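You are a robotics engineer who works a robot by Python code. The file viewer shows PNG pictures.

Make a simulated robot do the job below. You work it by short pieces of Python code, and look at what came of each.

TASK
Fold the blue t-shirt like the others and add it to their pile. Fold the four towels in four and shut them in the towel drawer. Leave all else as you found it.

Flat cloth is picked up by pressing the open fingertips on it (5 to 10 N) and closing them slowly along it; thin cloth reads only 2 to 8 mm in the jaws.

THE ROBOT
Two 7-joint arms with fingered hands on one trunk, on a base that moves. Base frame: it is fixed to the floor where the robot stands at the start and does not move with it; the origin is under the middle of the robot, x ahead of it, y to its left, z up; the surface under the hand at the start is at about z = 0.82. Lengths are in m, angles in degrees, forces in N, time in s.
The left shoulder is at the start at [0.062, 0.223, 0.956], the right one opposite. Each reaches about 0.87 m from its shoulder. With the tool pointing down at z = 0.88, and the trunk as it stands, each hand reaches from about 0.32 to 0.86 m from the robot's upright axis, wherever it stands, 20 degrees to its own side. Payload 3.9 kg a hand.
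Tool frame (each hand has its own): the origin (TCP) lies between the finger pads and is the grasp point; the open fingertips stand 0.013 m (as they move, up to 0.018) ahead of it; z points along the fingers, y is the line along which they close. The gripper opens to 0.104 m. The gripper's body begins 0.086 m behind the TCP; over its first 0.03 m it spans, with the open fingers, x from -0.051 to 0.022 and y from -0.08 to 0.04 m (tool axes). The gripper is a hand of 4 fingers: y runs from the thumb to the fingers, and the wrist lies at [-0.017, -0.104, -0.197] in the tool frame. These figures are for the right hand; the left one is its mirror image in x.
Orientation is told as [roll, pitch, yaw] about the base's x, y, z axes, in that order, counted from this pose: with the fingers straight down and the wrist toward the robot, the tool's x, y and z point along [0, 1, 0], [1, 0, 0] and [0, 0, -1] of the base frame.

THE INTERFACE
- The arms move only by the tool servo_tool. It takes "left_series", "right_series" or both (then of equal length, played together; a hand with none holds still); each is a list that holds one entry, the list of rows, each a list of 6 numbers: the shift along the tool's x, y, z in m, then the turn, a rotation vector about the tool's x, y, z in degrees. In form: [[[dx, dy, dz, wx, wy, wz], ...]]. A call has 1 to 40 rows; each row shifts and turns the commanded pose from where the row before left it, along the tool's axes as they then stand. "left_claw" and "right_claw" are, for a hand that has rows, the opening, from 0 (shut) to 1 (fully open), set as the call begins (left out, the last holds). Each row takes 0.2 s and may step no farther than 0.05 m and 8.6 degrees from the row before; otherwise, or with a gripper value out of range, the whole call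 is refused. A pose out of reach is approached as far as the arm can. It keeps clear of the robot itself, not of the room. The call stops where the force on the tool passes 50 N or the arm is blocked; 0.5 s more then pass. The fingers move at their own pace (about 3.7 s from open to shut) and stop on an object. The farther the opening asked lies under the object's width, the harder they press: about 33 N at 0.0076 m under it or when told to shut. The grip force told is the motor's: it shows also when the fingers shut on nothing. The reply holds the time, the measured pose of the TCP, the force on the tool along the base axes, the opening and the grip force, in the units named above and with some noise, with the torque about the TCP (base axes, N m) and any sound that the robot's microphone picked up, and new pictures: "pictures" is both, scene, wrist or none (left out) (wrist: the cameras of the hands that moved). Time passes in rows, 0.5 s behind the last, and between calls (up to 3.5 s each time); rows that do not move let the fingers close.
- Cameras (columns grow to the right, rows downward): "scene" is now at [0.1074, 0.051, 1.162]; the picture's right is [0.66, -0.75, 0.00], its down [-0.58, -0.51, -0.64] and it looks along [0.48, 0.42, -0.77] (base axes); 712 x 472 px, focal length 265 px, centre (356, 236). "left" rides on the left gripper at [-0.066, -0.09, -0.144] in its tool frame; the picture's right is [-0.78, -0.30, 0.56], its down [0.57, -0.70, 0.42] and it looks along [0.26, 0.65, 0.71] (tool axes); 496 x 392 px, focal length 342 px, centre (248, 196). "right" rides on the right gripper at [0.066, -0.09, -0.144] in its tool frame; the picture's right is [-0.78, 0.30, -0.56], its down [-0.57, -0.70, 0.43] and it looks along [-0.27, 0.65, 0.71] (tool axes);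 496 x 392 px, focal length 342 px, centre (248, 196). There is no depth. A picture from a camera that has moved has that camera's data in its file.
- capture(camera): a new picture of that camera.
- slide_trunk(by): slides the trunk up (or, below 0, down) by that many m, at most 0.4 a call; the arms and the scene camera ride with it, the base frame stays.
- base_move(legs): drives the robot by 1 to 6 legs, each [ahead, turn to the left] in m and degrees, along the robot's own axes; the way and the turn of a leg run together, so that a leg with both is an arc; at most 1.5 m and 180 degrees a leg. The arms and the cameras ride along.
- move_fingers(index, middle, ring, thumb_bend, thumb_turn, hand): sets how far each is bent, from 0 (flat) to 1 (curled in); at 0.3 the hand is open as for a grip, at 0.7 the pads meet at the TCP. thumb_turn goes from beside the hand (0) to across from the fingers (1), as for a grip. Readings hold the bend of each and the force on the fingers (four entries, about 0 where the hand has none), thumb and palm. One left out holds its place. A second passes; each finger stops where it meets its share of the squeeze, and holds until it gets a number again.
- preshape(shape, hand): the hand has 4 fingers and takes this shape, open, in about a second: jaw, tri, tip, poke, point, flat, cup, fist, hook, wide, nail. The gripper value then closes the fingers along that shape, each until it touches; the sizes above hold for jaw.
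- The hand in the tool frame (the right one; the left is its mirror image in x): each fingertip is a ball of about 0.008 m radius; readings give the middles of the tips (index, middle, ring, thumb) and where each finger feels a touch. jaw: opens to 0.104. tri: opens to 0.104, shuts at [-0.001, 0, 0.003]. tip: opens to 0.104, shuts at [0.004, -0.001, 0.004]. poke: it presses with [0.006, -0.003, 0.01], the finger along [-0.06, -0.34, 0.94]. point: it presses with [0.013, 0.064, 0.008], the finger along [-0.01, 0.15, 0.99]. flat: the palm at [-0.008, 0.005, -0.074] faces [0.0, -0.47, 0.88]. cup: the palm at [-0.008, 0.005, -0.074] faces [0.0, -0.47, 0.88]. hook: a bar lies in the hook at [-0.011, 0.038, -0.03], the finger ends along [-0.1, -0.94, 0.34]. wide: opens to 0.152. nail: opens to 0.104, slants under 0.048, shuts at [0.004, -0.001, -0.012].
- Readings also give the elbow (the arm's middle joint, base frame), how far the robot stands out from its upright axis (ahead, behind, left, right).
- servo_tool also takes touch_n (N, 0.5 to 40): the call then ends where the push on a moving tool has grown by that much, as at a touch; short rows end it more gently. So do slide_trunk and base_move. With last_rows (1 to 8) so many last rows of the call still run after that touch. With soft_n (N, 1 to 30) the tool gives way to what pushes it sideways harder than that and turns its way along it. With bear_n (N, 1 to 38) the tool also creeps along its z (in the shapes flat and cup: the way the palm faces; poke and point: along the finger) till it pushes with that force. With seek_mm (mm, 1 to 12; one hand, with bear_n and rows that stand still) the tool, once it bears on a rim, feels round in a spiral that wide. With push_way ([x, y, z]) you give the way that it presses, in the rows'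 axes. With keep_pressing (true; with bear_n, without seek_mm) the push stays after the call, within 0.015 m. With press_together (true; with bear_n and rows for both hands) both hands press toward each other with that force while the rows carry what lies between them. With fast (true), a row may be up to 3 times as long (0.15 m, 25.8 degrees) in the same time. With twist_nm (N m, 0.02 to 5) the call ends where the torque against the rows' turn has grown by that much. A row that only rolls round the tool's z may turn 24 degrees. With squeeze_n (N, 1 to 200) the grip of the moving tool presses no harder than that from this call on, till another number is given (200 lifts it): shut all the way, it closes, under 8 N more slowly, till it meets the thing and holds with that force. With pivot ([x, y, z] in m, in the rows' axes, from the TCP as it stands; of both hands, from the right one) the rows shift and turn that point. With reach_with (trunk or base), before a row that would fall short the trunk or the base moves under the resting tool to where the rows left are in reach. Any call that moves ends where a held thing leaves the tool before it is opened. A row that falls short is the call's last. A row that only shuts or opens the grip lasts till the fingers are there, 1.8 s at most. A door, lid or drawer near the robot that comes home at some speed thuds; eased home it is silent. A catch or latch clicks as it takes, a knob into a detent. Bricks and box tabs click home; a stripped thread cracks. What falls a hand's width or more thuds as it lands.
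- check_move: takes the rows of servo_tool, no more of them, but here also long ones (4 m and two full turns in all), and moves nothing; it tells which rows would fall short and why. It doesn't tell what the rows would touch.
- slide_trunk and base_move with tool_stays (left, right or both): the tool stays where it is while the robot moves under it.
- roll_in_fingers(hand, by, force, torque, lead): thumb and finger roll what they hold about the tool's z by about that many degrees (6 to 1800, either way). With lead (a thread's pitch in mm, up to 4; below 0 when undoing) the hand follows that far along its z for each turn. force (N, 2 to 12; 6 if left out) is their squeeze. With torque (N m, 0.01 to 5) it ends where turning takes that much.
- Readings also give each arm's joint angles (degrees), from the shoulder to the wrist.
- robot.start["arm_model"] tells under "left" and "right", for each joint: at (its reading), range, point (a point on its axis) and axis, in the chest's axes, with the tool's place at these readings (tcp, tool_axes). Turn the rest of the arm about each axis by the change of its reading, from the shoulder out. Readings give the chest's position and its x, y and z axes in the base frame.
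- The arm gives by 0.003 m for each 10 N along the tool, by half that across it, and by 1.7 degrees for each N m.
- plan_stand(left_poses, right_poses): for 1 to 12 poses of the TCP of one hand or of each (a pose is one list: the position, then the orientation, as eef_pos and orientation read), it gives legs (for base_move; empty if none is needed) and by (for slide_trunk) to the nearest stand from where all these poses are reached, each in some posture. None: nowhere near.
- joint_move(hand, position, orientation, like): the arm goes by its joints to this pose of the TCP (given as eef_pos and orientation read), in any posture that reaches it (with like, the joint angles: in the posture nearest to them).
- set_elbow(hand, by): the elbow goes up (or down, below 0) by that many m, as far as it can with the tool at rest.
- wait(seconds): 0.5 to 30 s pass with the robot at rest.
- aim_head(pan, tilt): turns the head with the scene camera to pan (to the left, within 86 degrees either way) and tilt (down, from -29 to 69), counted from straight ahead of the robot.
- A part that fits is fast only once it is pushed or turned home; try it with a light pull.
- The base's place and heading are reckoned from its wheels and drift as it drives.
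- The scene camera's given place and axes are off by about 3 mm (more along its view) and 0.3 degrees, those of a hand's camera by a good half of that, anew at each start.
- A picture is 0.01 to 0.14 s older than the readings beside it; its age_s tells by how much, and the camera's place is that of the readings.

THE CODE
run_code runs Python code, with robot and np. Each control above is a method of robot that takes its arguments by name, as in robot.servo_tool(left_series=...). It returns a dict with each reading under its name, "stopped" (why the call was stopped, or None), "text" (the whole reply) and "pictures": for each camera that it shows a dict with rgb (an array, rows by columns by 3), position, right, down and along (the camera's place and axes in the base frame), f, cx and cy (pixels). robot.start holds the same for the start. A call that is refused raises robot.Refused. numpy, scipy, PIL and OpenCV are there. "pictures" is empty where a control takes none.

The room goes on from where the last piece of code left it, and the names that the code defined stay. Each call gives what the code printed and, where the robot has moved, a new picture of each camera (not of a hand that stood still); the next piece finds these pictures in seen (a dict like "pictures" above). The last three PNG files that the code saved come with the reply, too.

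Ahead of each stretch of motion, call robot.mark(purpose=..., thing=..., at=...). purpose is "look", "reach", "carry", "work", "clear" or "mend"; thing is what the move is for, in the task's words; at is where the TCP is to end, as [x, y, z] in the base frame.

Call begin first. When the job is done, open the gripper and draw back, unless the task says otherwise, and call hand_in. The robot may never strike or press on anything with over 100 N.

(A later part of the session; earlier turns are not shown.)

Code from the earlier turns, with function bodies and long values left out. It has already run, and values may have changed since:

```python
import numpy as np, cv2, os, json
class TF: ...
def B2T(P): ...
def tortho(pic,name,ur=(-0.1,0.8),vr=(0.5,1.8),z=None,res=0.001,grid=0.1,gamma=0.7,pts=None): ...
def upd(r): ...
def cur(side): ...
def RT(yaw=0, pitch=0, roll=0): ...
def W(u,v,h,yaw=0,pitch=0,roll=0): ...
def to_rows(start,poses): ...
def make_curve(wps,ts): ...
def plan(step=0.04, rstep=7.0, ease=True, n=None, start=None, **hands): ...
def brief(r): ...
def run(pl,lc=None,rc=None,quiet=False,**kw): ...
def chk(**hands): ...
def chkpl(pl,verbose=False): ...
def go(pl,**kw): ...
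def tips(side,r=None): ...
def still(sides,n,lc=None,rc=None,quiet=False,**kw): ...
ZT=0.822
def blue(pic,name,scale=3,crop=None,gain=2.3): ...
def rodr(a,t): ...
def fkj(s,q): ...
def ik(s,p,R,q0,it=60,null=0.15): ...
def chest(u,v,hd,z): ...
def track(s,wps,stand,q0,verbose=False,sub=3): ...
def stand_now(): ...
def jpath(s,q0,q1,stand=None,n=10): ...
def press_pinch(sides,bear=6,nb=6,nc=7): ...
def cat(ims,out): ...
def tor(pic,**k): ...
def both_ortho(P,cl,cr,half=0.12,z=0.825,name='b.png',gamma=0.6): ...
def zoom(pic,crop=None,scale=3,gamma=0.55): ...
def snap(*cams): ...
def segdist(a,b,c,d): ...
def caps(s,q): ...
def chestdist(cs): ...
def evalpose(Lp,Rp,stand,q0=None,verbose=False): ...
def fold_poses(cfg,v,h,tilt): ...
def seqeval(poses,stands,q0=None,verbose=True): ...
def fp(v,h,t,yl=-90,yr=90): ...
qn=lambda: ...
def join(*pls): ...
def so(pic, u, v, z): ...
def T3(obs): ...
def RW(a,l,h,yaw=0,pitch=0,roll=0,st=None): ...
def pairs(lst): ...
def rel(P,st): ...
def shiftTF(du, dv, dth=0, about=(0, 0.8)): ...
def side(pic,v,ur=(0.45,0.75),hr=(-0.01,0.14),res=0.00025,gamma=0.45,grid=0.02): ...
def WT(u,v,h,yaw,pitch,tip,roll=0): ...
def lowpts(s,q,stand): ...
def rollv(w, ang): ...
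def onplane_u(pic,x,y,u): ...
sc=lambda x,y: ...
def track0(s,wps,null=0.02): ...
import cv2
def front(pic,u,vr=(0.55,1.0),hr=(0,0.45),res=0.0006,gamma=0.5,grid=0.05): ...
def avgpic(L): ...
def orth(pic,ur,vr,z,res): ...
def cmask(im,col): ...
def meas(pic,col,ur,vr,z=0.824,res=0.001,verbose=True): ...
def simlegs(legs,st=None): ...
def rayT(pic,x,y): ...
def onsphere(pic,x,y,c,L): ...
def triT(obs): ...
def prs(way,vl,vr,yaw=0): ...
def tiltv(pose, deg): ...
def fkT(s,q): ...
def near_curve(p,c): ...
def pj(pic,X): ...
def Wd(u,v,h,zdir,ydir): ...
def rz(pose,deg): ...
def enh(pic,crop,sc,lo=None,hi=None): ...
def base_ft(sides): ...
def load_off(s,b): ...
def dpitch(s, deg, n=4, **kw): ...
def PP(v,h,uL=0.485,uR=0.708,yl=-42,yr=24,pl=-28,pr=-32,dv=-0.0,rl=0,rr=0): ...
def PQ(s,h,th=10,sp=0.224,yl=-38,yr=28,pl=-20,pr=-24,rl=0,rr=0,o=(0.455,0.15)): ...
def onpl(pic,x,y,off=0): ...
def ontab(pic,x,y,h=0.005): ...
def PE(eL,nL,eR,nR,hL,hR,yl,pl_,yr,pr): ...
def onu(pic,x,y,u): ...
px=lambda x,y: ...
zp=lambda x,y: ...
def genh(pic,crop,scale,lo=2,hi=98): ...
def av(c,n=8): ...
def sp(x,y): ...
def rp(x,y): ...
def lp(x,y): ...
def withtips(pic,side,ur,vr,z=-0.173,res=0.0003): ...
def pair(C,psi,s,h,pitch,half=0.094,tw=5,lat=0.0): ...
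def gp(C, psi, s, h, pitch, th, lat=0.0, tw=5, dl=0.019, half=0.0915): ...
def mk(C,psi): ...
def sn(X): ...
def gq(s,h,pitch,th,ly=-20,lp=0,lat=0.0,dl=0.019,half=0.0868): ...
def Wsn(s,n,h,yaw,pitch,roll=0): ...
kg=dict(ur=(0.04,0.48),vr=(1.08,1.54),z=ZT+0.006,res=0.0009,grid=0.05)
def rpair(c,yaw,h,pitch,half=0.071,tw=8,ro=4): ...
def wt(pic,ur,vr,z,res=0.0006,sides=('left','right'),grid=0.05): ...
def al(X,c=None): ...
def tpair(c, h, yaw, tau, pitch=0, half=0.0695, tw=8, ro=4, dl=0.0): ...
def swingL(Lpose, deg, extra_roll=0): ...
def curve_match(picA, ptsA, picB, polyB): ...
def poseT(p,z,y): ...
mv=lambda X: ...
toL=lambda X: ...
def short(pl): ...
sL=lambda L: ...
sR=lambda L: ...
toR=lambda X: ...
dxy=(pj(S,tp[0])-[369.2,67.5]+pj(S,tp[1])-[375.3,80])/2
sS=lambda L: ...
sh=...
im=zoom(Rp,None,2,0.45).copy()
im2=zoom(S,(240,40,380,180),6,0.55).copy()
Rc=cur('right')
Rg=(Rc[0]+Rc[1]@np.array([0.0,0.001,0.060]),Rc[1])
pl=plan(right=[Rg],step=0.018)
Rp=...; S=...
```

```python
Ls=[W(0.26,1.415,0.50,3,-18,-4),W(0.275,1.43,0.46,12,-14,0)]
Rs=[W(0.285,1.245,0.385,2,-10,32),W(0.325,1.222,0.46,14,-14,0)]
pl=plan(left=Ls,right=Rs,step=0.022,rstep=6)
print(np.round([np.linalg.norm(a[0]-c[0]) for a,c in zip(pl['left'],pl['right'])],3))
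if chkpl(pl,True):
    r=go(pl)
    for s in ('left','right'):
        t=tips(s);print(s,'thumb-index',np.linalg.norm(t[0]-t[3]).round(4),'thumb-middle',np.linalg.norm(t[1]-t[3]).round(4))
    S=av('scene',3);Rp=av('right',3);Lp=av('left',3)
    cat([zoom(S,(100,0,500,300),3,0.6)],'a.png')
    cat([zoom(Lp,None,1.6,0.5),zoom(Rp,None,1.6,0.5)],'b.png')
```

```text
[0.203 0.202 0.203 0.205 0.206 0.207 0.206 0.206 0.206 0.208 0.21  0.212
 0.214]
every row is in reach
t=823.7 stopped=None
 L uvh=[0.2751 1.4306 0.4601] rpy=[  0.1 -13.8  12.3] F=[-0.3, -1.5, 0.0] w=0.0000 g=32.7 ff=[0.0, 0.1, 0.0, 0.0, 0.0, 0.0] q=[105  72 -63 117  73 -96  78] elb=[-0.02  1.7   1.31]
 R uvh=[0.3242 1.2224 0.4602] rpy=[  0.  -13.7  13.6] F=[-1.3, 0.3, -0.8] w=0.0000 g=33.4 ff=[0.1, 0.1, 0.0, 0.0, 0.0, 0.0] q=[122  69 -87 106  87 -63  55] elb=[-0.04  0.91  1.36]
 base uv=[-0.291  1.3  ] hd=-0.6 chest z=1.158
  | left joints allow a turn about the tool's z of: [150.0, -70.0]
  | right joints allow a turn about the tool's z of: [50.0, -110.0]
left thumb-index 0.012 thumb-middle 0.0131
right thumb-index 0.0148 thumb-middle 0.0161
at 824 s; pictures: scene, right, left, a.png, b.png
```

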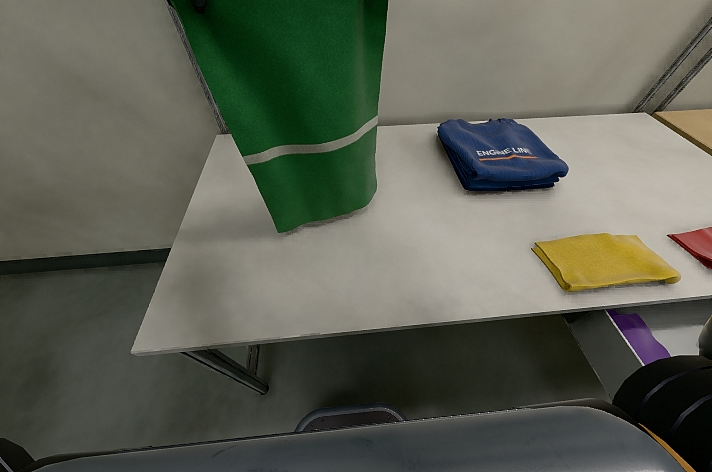

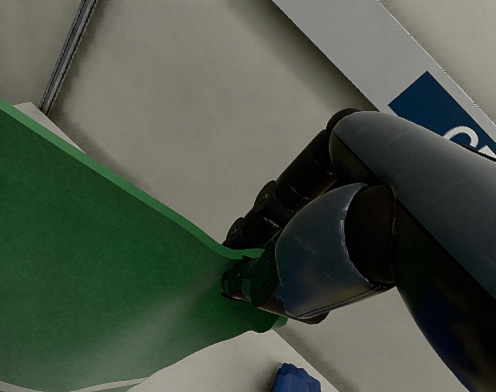

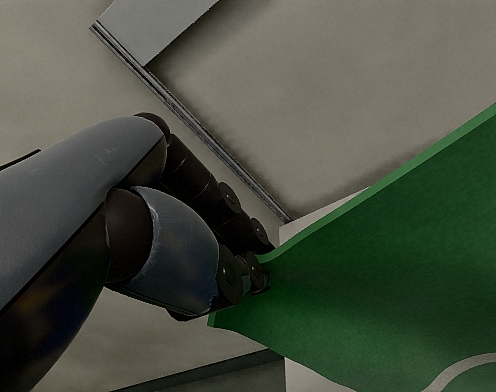

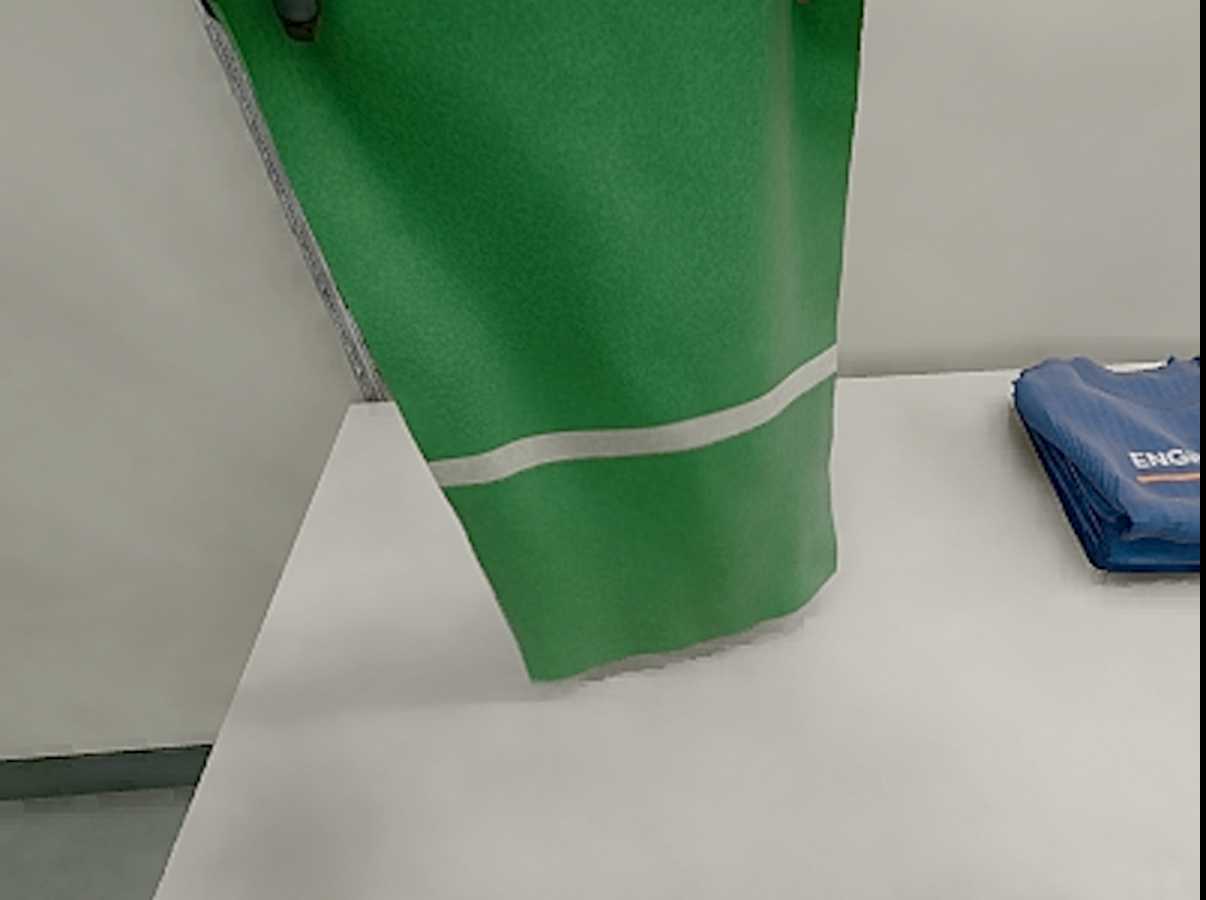

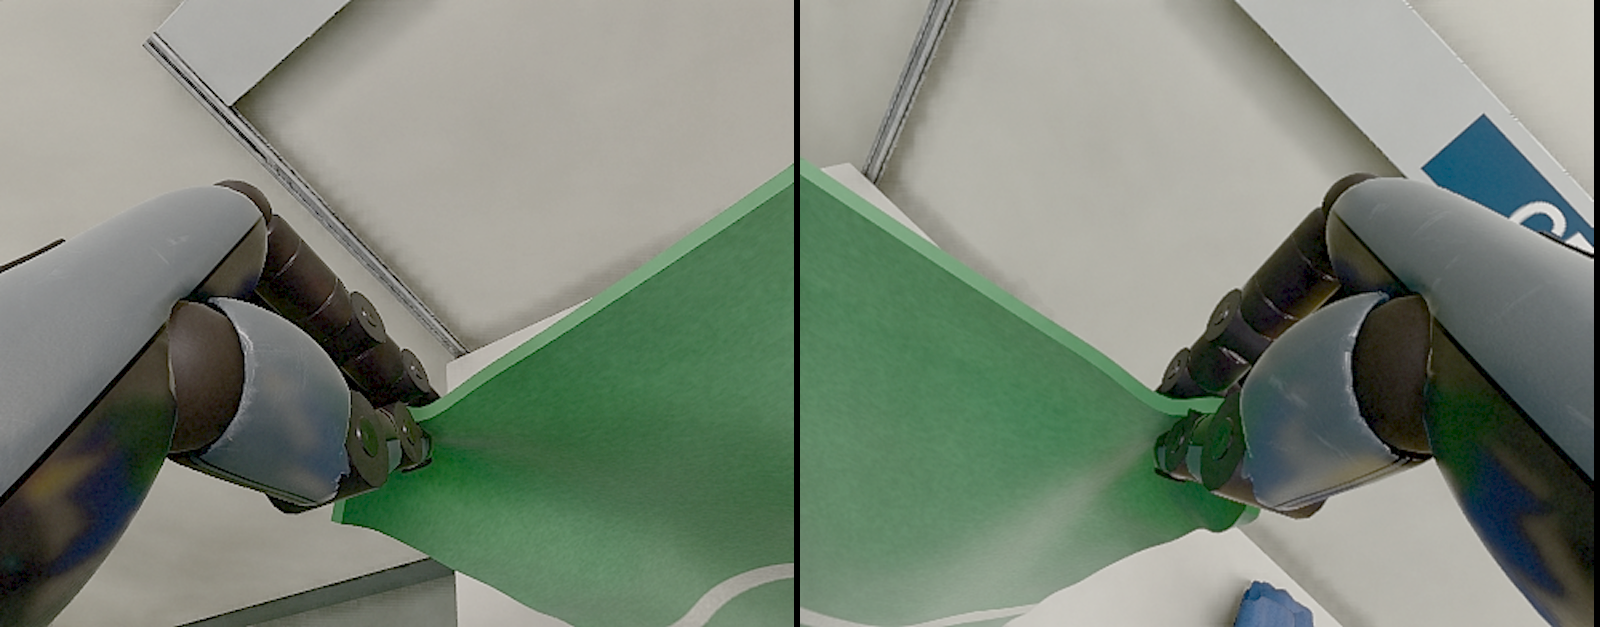

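```python
def onplane(pic,x,y,P0,nrm):
    p,d=rayT(pic,x,y);t=((np.array(P0)-p)@nrm)/(d@nrm);return (p+t*d).round(4)
Lt_=B2T(cur('left')[0])-[0,0,ZT];Rt_=B2T(cur('right')[0])-[0,0,ZT]
w=(Lt_-Rt_);w/=np.linalg.norm(w);nr=np.cross(w,[0,0,1])
for nm,(x,y) in {'BL':(277.3,227.3),'Bm':(320,218),'BR':(378.7,190.3),'sL':(100+435/3,474/3),'sM':(100+640/3,441/3),'sR':(100+836/3,358/3)}.items():
    X=onplane(S,x+4,y+4,Lt_,nr);print(nm,X,'from right pinch',((X-Rt_)@w).round(3))
# pinch places in the hand frames: corner pixels on the plane y=0 of the tool
for pic,sd,pts in ((Lp,'left',[(333/1.6,520/1.6),(600/1.6,300/1.6)]),(Rp,'right',[((1255-800)/1.6,515/1.6),((1000-800)/1.6,290/1.6)])):
    P_,R_=cur(sd)
    for x,y in pts:
        d=np.array(pic['along'])+np.array(pic['right'])*(x-pic['cx'])/pic['f']+np.array(pic['down'])*(y-pic['cy'])/pic['f'];o=R_.T@(np.array(pic['position'])-P_);d=R_.T@d
        print(sd,(o+d*(-0.004-o[1])/d[1]).round(3))
C=(0.235,1.31);psi=42
def gs(s,h,pitch,lat=0.0,half=0.106,tw=2): return pair(C,psi,s,h,pitch,half=half,tw=tw,lat=lat)
ps=[gs(0.17,0.425,-20),gs(0.09,0.385,-20),gs(0.01,0.345,-18),gs(-0.06,0.30,-16),gs(-0.145,0.205,-10),gs(-0.135,0.175,-3),gs(-0.07,0.162,8),gs(0.0,0.12,20),gs(0.055,0.065,25),gs(0.078,0.036,25)]
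res=seqeval(ps,[stand_now()]*len(ps),q0=qn())
print(short(plan(left=[p[0] for p in ps],right=[p[1] for p in ps],step=0.03)))
```

```text
BL [0.2733 1.4385 0.0172] from right pinch 0.222
Bm [0.2988 1.3302 0.0119] from right pinch 0.111
BR [0.3363 1.1714 0.0617] from right pinch -0.052
sL [0.2701 1.4518 0.2315] from right pinch 0.236
sM [0.3005 1.3232 0.2265] from right pinch 0.104
sR [0.3323 1.1882 0.2602] from right pinch -0.035
left [ 0.051 -0.004  0.022]
left [-0.073 -0.004 -0.004]
right [-0.049 -0.004  0.023]
right [ 0.072 -0.004 -0.007]
(np.float64(-0.2918491123836015), np.float64(1.2981440786275433), np.float64(-0.5527571029142377), np.float64(1.1582)) err 0.000 mg 14 chest 0.068 arms 0.049 {'left': [122, 74, -92, 118, 69, -101, 101], 'right': [102, 40, -65, 70, 92, -52, 12]}
(np.float64(-0.2918491123836015), np.float64(1.2981440786275433), np.float64(-0.5527571029142377), np.float64(1.1582)) err 0.000 mg 11 chest 0.087 arms 0.049 {'left': [129, 71, -97, 130, 77, -104, 116], 'right': [93, 58, -64, 97, 87, -49, 22]}
(np.float64(-0.2918491123836015), np.float64(1.2981440786275433), np.float64(-0.5527571029142377), np.float64(1.1582)) err 0.000 mg 7 chest 0.078 arms 0.049 {'left': [137, 63, -100, 137, 89, -103, 131], 'right': [85, 73, -61, 115, 87, -47, 25]}
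(np.float64(-0.2918491123836015), np.float64(1.2981440786275433), np.float64(-0.5527571029142377), np.float64(1.1582)) err 0.000 mg 4 chest 0.066 arms 0.049 {'left': [141, 52, -99, 140, 99, -99, 145], 'right': [77, 87, -59, 129, 88, -42, 24]}
(np.float64(-0.2918491123836015), np.float64(1.2981440786275433), np.float64(-0.5527571029142377), np.float64(1.1582)) err 0.000 mg 2 chest 0.043 arms 0.048 {'left': [142, 33, -98, 140, 106, -89, 162], 'right': [65, 102, -62, 142, 86, -34, 19]}
(np.float64(-0.2918491123836015), np.float64(1.2981440786275433), np.float64(-0.5527571029142377), np.float64(1.1582)) err 0.000 mg 2 chest 0.048 arms 0.047 {'left': [137, 37, -102, 142, 101, -82, 161], 'right': [65, 94, -63, 137, 83, -43, 22]}
(np.float64(-0.2918491123836015), np.float64(1.2981440786275433), np.float64(-0.5527571029142377), np.float64(1.1582)) err 0.000 mg 2 chest 0.076 arms 0.045 {'left': [120, 55, -102, 142, 88, -83, 147], 'right': [72, 71, -66, 120, 83, -61, 23]}
(np.float64(-0.2918491123836015), np.float64(1.2981440786275433), np.float64(-0.5527571029142377), np.float64(1.1582)) err 0.000 mg 9 chest 0.089 arms 0.043 {'left': [98, 67, -96, 135, 82, -79, 128], 'right': [79, 49, -72, 95, 84, -71, 18]}
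(np.float64(-0.2918491123836015), np.float64(1.2981440786275433), np.float64(-0.5527571029142377), np.float64(1.1582)) err 0.000 mg 19 chest 0.070 arms 0.042 {'left': [84, 68, -92, 125, 77, -75, 117], 'right': [80, 31, -76, 71, 85, -72, 11]}
(np.float64(-0.2918491123836015), np.float64(1.2981440786275433), np.float64(-0.5527571029142377), np.float64(1.1582)) err 0.000 mg 24 chest 0.060 arms 0.042 {'left': [78, 67, -90, 120, 73, -74, 114], 'right': [79, 23, -76, 60, 84, -70, 7]}
ok
at 827 s; pictures: scene
```

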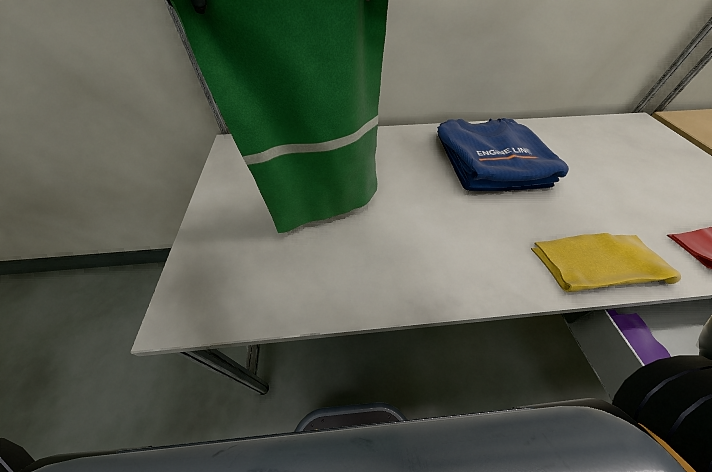

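```python
C=(0.255,1.32);psi=42
a_=np.radians(psi);dv_=np.array([np.cos(a_),np.sin(a_)]);nv_=np.array([-np.sin(a_),np.cos(a_)])
def gs(s,h,pitch,lat=0.0,half=0.1035,tw=2): return pair(C,psi,s,h,pitch,half=half,tw=tw,lat=lat)
m=pair((0.345,1.385),29,0,0.462,-17,half=0.105,tw=2)
s0=gs(0.18,0.445,-20)
pl=plan(left=[m[0],s0[0]],right=[m[1],s0[1]],step=0.022,rstep=5)
way=[gs(0.15,0.428,-20),gs(0.10,0.405,-20),gs(0.02,0.367,-18),gs(-0.055,0.32,-16)]
plB=plan(left=[p[0] for p in way],right=[p[1] for p in way],step=0.02,start={'left':s0[0],'right':s0[1]})
hold={'left':[s0[0]]*2,'right':[s0[1]]*2}
allp=join(join(pl,hold),plB);print(len(allp['left']))
if chkpl(allp,True):
    robot.mark(purpose='work',thing='green towel',at=list(map(float,gs(0.08,0.036,25)[1][0])))
    r=go(allp)
    for s in ('left','right'):
        t=tips(s);print(s,'thumb-index',np.linalg.norm(t[0]-t[3]).round(4),'thumb-middle',np.linalg.norm(t[1]-t[3]).round(4))
    S=av('scene',4)
    cat([zoom(S,(150,50,500,350),3,0.7)],'a.png')
```

```text
29
every row is in reach
t=833.6 stopped=None
 L uvh=[0.1453 1.3607 0.3194] rpy=[ -0.1 -16.2  40. ] F=[-0.2, -0.5, -0.1] w=0.0000 g=32.4 ff=[0.0, 0.1, 0.0, 0.0, 0.1, 0.0] q=[ 140   56 -100  138   96 -100  139] elb=[-0.04  1.6   1.42]
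 R uvh=[0.2847 1.2051 0.3189] rpy=[ -0.2 -16.1  44.1] F=[-0.9, -0.6, -0.6] w=0.0000 g=33.5 ff=[0.1, 0.1, 0.1, 0.0, 0.0, 0.0] q=[101  85 -83 123  94 -36  23] elb=[-0.07  0.84  1.29]
 base uv=[-0.291  1.3  ] hd=-0.6 chest z=1.159
  | left joints allow a turn about the tool's z of: [20.0, -80.0]
  | right joints allow a turn about the tool's z of: [50.0, -180.0]
left thumb-index 0.0123 thumb-middle 0.0125
right thumb-index 0.0142 thumb-middle 0.0152
at 834 s; pictures: scene, right, left, a.png
```

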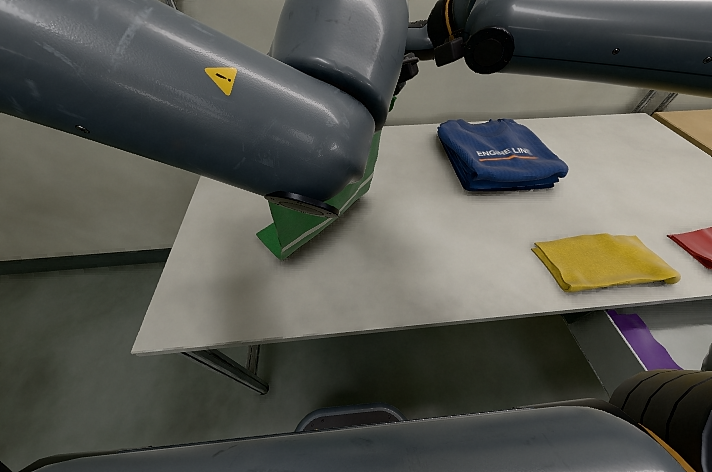

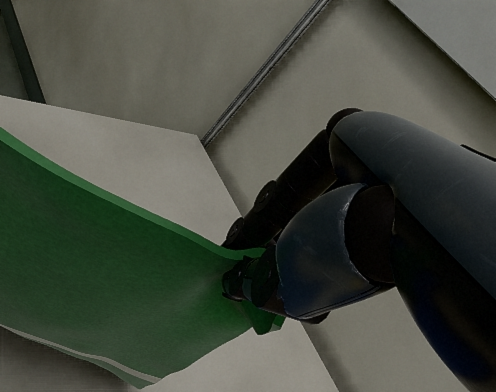

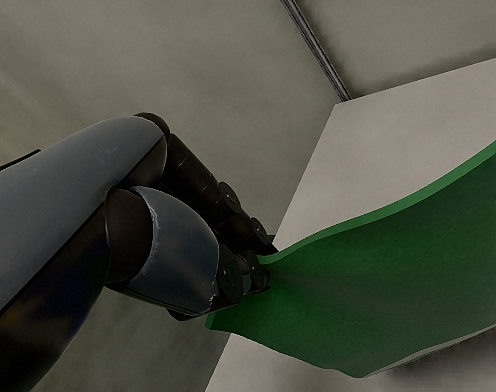

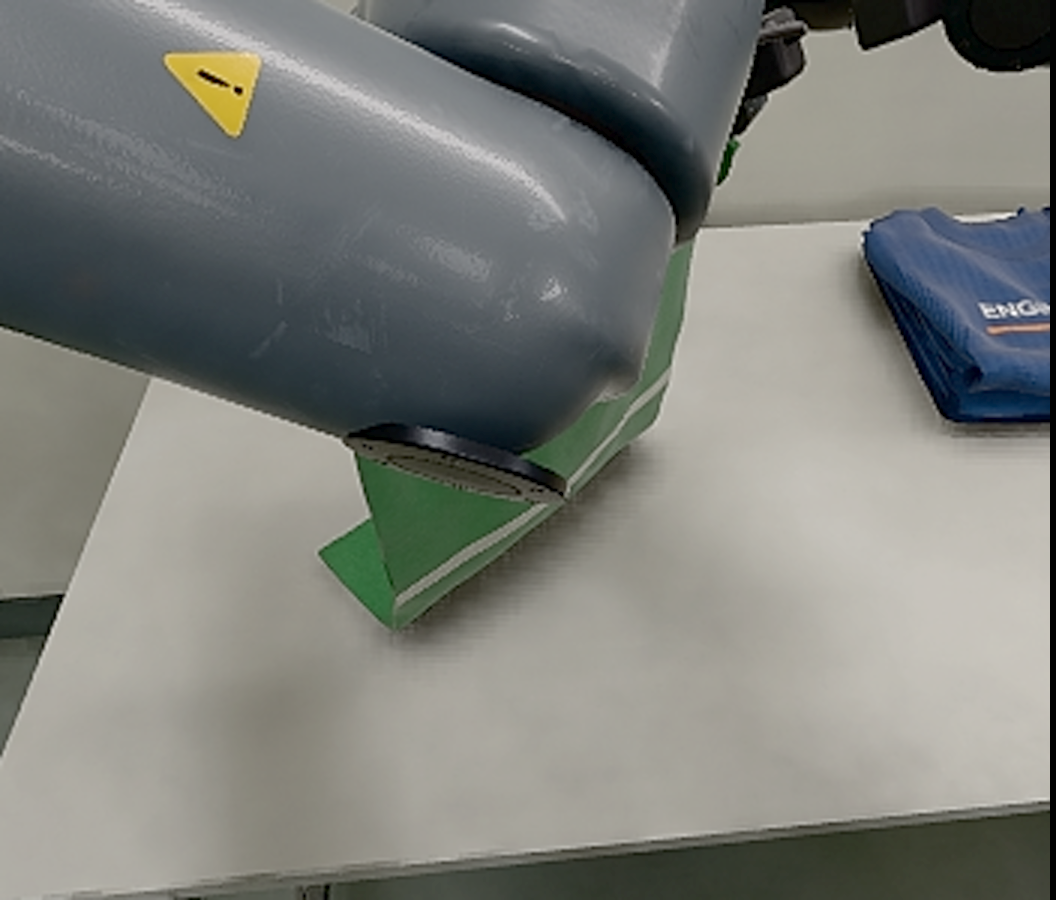

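```python
print('BL',sn(ontab(S,150+318/3,50+553/3,0.005)))
way=[gs(-0.10,0.27,-13),gs(-0.135,0.22,-9),gs(-0.128,0.186,-2),gs(-0.065,0.172,8)]
pl=plan(left=[p[0] for p in way],right=[p[1] for p in way],step=0.022)
if chkpl(pl,True):
    r=go(pl)
    S=av('scene',4);Lp=av('left',3);Rp=av('right',3)
    cat([zoom(S,(150,80,500,380),3,0.7)],'a.png')
    cat([zoom(Lp,None,1.6,0.5),zoom(Rp,None,1.6,0.5)],'b.png')
```

```text
BL [0.1439 0.1214]
every row is in reach
t=837.5 stopped=None
 L uvh=[0.1367 1.353  0.1721] rpy=[-0.3  8.  39.5] F=[-0.5, -0.6, 0.5] w=0.0000 g=33.0 ff=[0.0, 0.0, 0.1, 0.0, 0.0, 0.0] q=[ 124   57 -107  140   89  -79  142] elb=[0.   1.63 1.36]
 R uvh=[0.2761 1.1999 0.172 ] rpy=[ 0.1  7.8 44. ] F=[-0.9, -0.6, -0.8] w=0.0000 g=32.7 ff=[0.1, 0.1, 0.1, 0.0, 0.0, 0.1] q=[ 96  70 -91 115  92 -49  22] elb=[-0.01  0.88  1.26]
 base uv=[-0.291  1.3  ] hd=-0.6 chest z=1.160
  | left joints allow a turn about the tool's z of: [10.0, -80.0]
  | right joints allow a turn about the tool's z of: [40.0, -120.0]
at 838 s; pictures: scene, right, left, a.png, b.png
```

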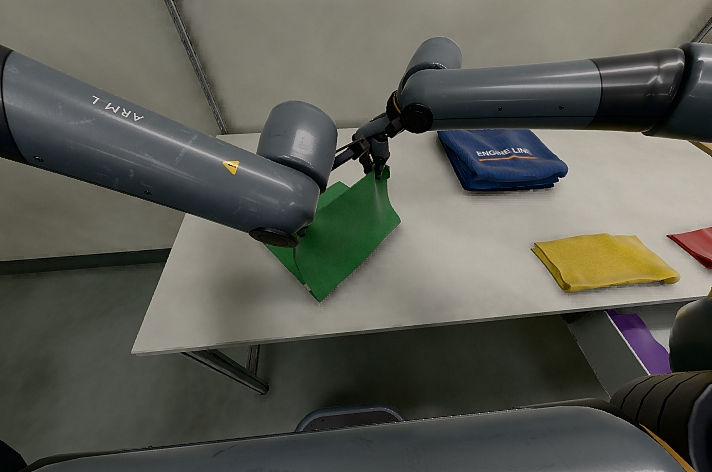

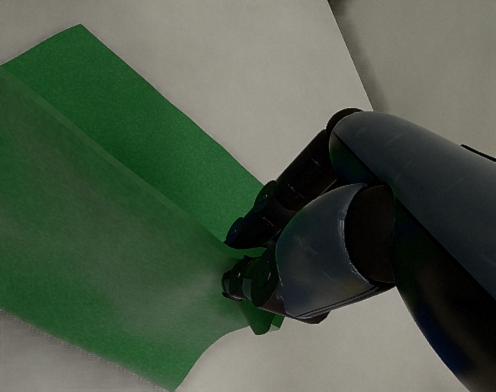

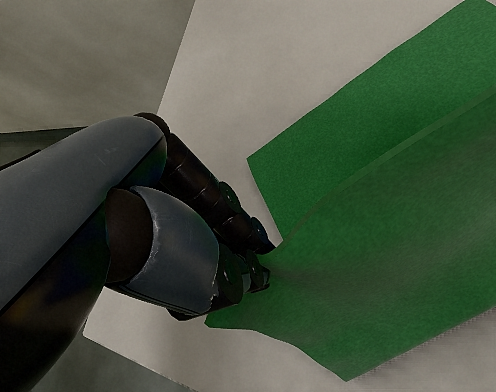

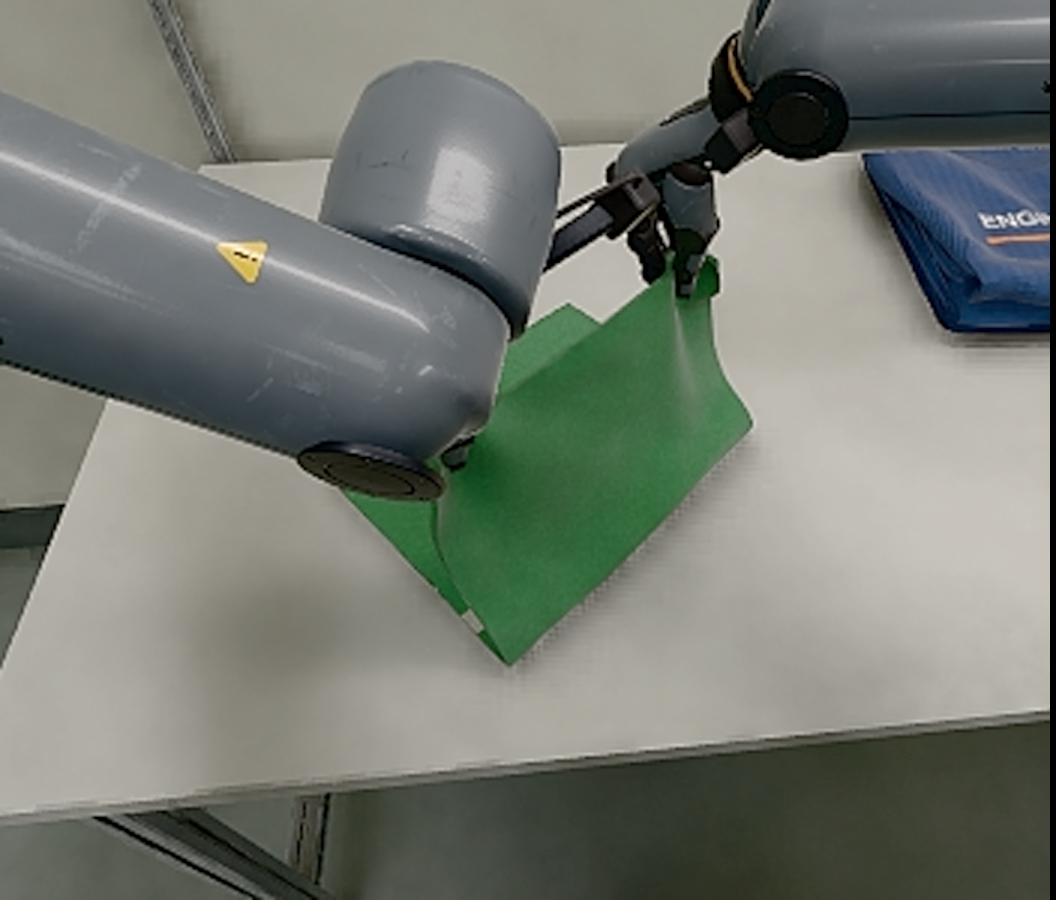

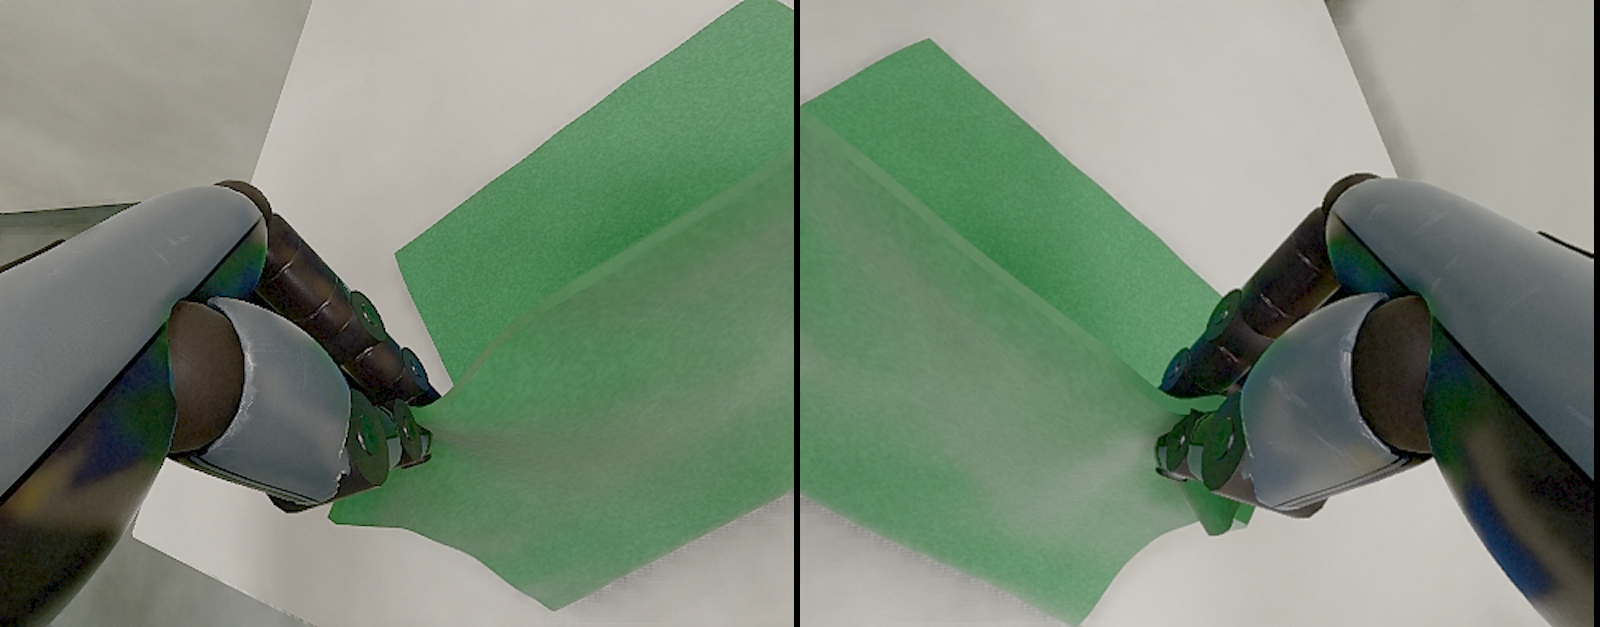

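```python
print('BL left cam',sn(ontab(Lp,395/1.6,254/1.6,0.005)),'right cam',sn(ontab(Rp,130/1.6,39/1.6,0.005)))
print('BR scene',sn(ontab(S,150+569/3+4,80+304/3+3,0.005)))
print('edge L cam',[sn(ontab(Lp,x/1.6,y/1.6,0.005)).tolist() for x,y in [(395,254),(520,163),(640,73),(742,1)]],'left side',sn(ontab(Lp,452/1.6,386/1.6,0.005)),'right side',sn(ontab(Lp,792/1.6,8/1.6,0.005)))
print('edge R cam',[sn(ontab(Rp,(x-800)/1.6,y/1.6,0.005)).tolist() for x,y in [(930,39),(1040,140),(1160,238),(1218,293)]],'left side',sn(ontab(Rp,1,104/1.6,0.005)))
print('scene right side',sn(ontab(S,150+601/3+4,80+323/3+3,0.005)),'left side',sn(ontab(S,150+345/3+4,80+492/3+3,0.005)),'stripe',sn(ontab(S,150+468/3+4,80+625/3+3,0.005)))
print('TCP L',sn(B2T(cur('left')[0])),'R',sn(B2T(cur('right')[0])))
```

```text
BL left cam [0.1312 0.1146] right cam [0.1285 0.1159]
BR scene [ 0.1115 -0.1705]
edge L cam [[0.1312, 0.1146], [0.1226, 0.0012], [0.1172, -0.0942], [0.1103, -0.1637]] left side [0.0124 0.1275] right side [ 0.0824 -0.1736]
edge R cam [[0.1285, 0.1159], [0.1208, 0.0227], [0.1205, -0.0856], [0.1144, -0.1464]] left side [0.0321 0.1253]
scene right side [ 0.0686 -0.1717] left side [0.0862 0.123 ] stripe [-0.0801  0.1342]
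TCP L [-0.0659  0.1037] R [-0.0647 -0.1034]
at 838 s; pictures: none, as the robot has not moved
```

```python
def gs2(s,n,h,pitch,dyaw):
    P=np.array(C)+s*dv_+n*nv_; return pair(P,psi+dyaw,0,h,pitch,half=0.1035,tw=2)
way=[gs2(0.014,-0.013,0.128,18,-1.7),gs2(0.070,-0.023,0.072,24,-3.2),gs2(0.095,-0.027,0.038,25,-3.8)]
pl=plan(left=[p[0] for p in way],right=[p[1] for p in way],step=0.018)
if chkpl(pl,True):
    r=go(pl)
    S=av('scene',4);Lp=av('left',3);Rp=av('right',3)
    cat([zoom(S,(230,140,420,320),5,0.7)],'a.png')
    cat([zoom(Lp,None,1.6,0.5),zoom(Rp,None,1.6,0.5)],'b.png')
```

```text
every row is in reach
t=844.0 stopped=None
 L uvh=[0.2793 1.4451 0.0375] rpy=[-0.2 24.9 36.3] F=[-0.2, 0.0, 0.6] w=0.0000 g=32.6 ff=[0.0, 0.0, 0.1, 0.0, 0.1, 0.0] q=[ 100   58 -115  107   87  -57  105] elb=[0.04 1.66 1.26]
 R uvh=[0.4064 1.2809 0.0392] rpy=[-0.5 24.7 39.9] F=[-0.3, -0.4, -0.5] w=0.0000 g=32.6 ff=[0.1, 0.0, 0.0, 0.0, 0.0, 0.1] q=[ 86   4 -76  20  91 -70  -9] elb=[0.07 1.16 1.14]
 base uv=[-0.291  1.3  ] hd=-0.6 chest z=1.158
  | left joints allow a turn about the tool's z of: [160.0, -50.0]
  | right joints allow a turn about the tool's z of: [20.0, 0.0]
at 844 s; pictures: scene, right, left, a.png, b.png
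```

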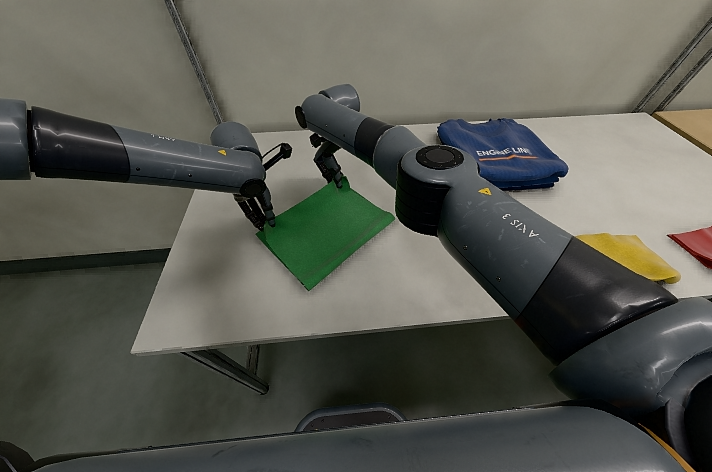

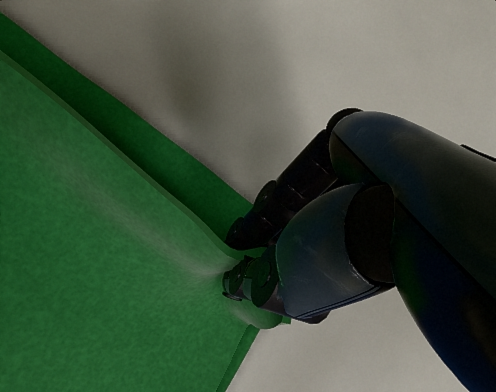

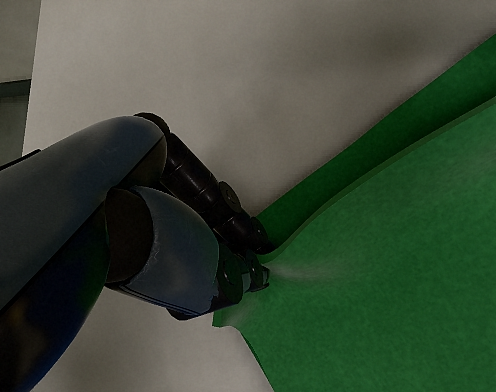

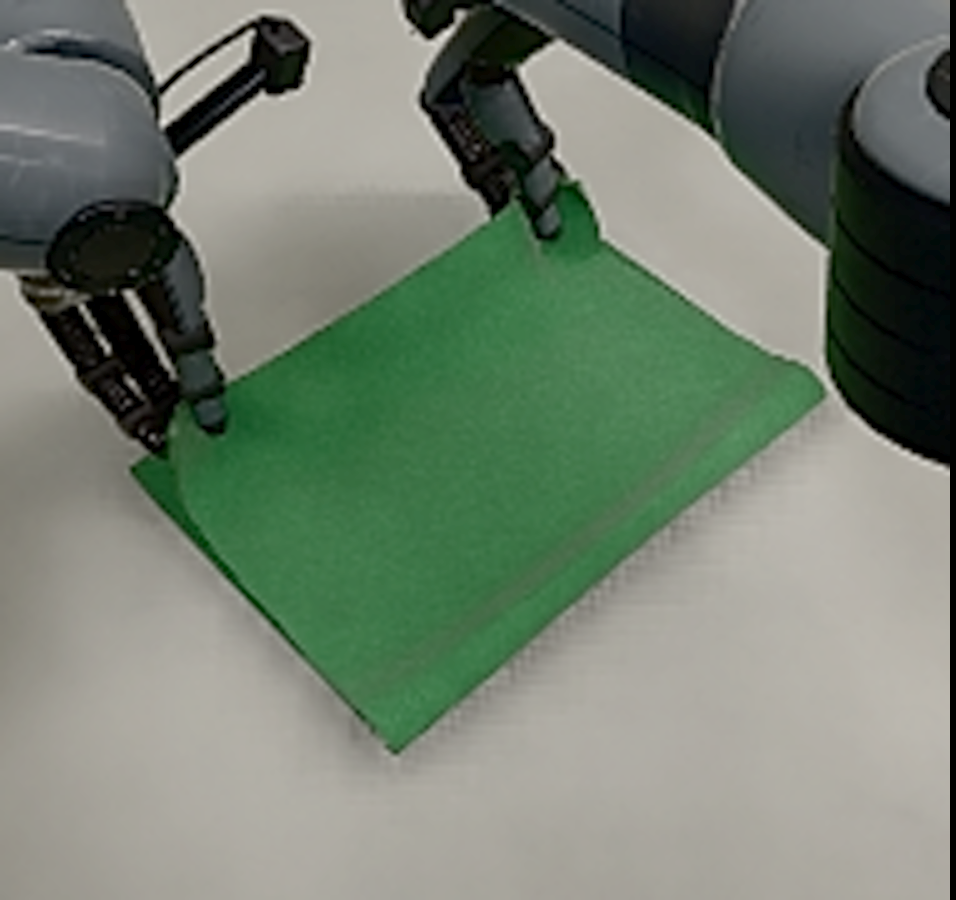

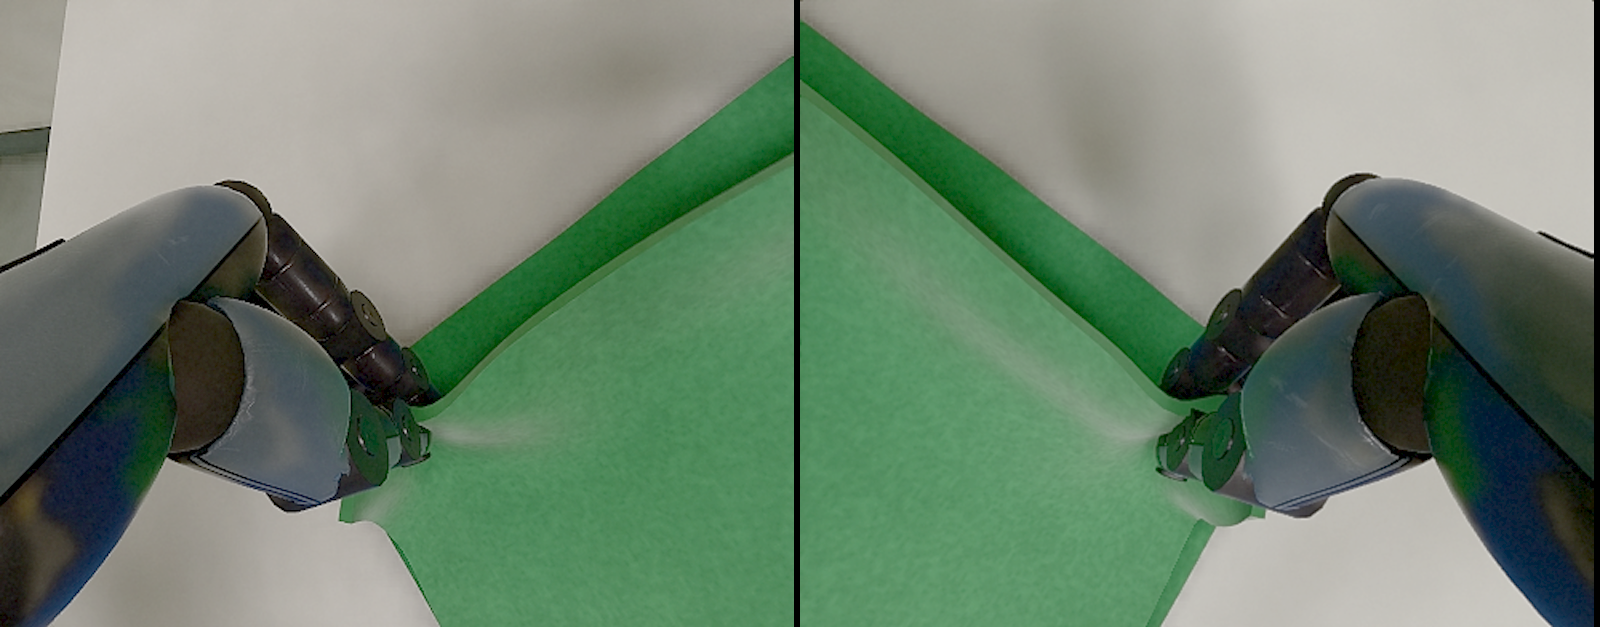

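```python
w0=gs2(0.101,-0.028,0.036,19,-3.8)
pl0=plan(left=[w0[0]],right=[w0[1]],n=3,ease=False)
r=go(pl0,quiet=True)
robot.mark(purpose='clear',thing='green towel',at=list(map(float,Wsn(0.04,-0.12,0.12,0,0)[0])))
w1=gs2(0.103,-0.028,0.040,15,-3.8)
pl1=plan(left=[w1[0]],right=[w1[1]],n=7,ease=False)
pl2=plan(left=[Wsn(0.106,0.074,0.08,30,8),Wsn(0.098,0.055,0.125,5,0)],right=[Wsn(0.094,-0.131,0.08,35,6),Wsn(0.03,-0.125,0.125,15,-2)],step=0.025,start={'left':pl1['left'][-1],'right':pl1['right'][-1]})
r=go(join(pl1,pl2),lc=0.62,rc=0.62)
S=av('scene',6);Lp=av('left',3);Rp=av('right',3)
cat([tor(Lp,**kg),tor(Rp,**kg),tor(S,**kg)],'o.png')
cat([zoom(S,(240,165,410,300),6,0.7)],'a.png')
```

```text
t=849.0 stopped=None
 L uvh=[0.2912 1.4268 0.124 ] rpy=[0.1 0.  4.9] F=[0.1, -0.4, 0.1] w=0.0639 g=0.1 ff=[0.0, 0.1, 0.1, 0.0, 0.0, 0.0] q=[ 110   67 -121  124   53  -52  101] elb=[0.   1.69 1.3 ]
 R uvh=[0.3605 1.2476 0.1247] rpy=[ 0.3 -2.4 15. ] F=[-0.8, -0.8, -0.2] w=0.0624 g=0.0 ff=[0.0, 0.0, 0.0, 0.0, 0.0, 0.0] q=[ 73  51 -75 103  50 -60  62] elb=[0.04 0.92 1.15]
 base uv=[-0.291  1.3  ] hd=-0.6 chest z=1.160
  | left joints allow a turn about the tool's z of: [40.0, -70.0]
  | right joints allow a turn about the tool's z of: [50.0, -110.0]
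at 849 s; pictures: scene, right, left, o.png, a.png
```

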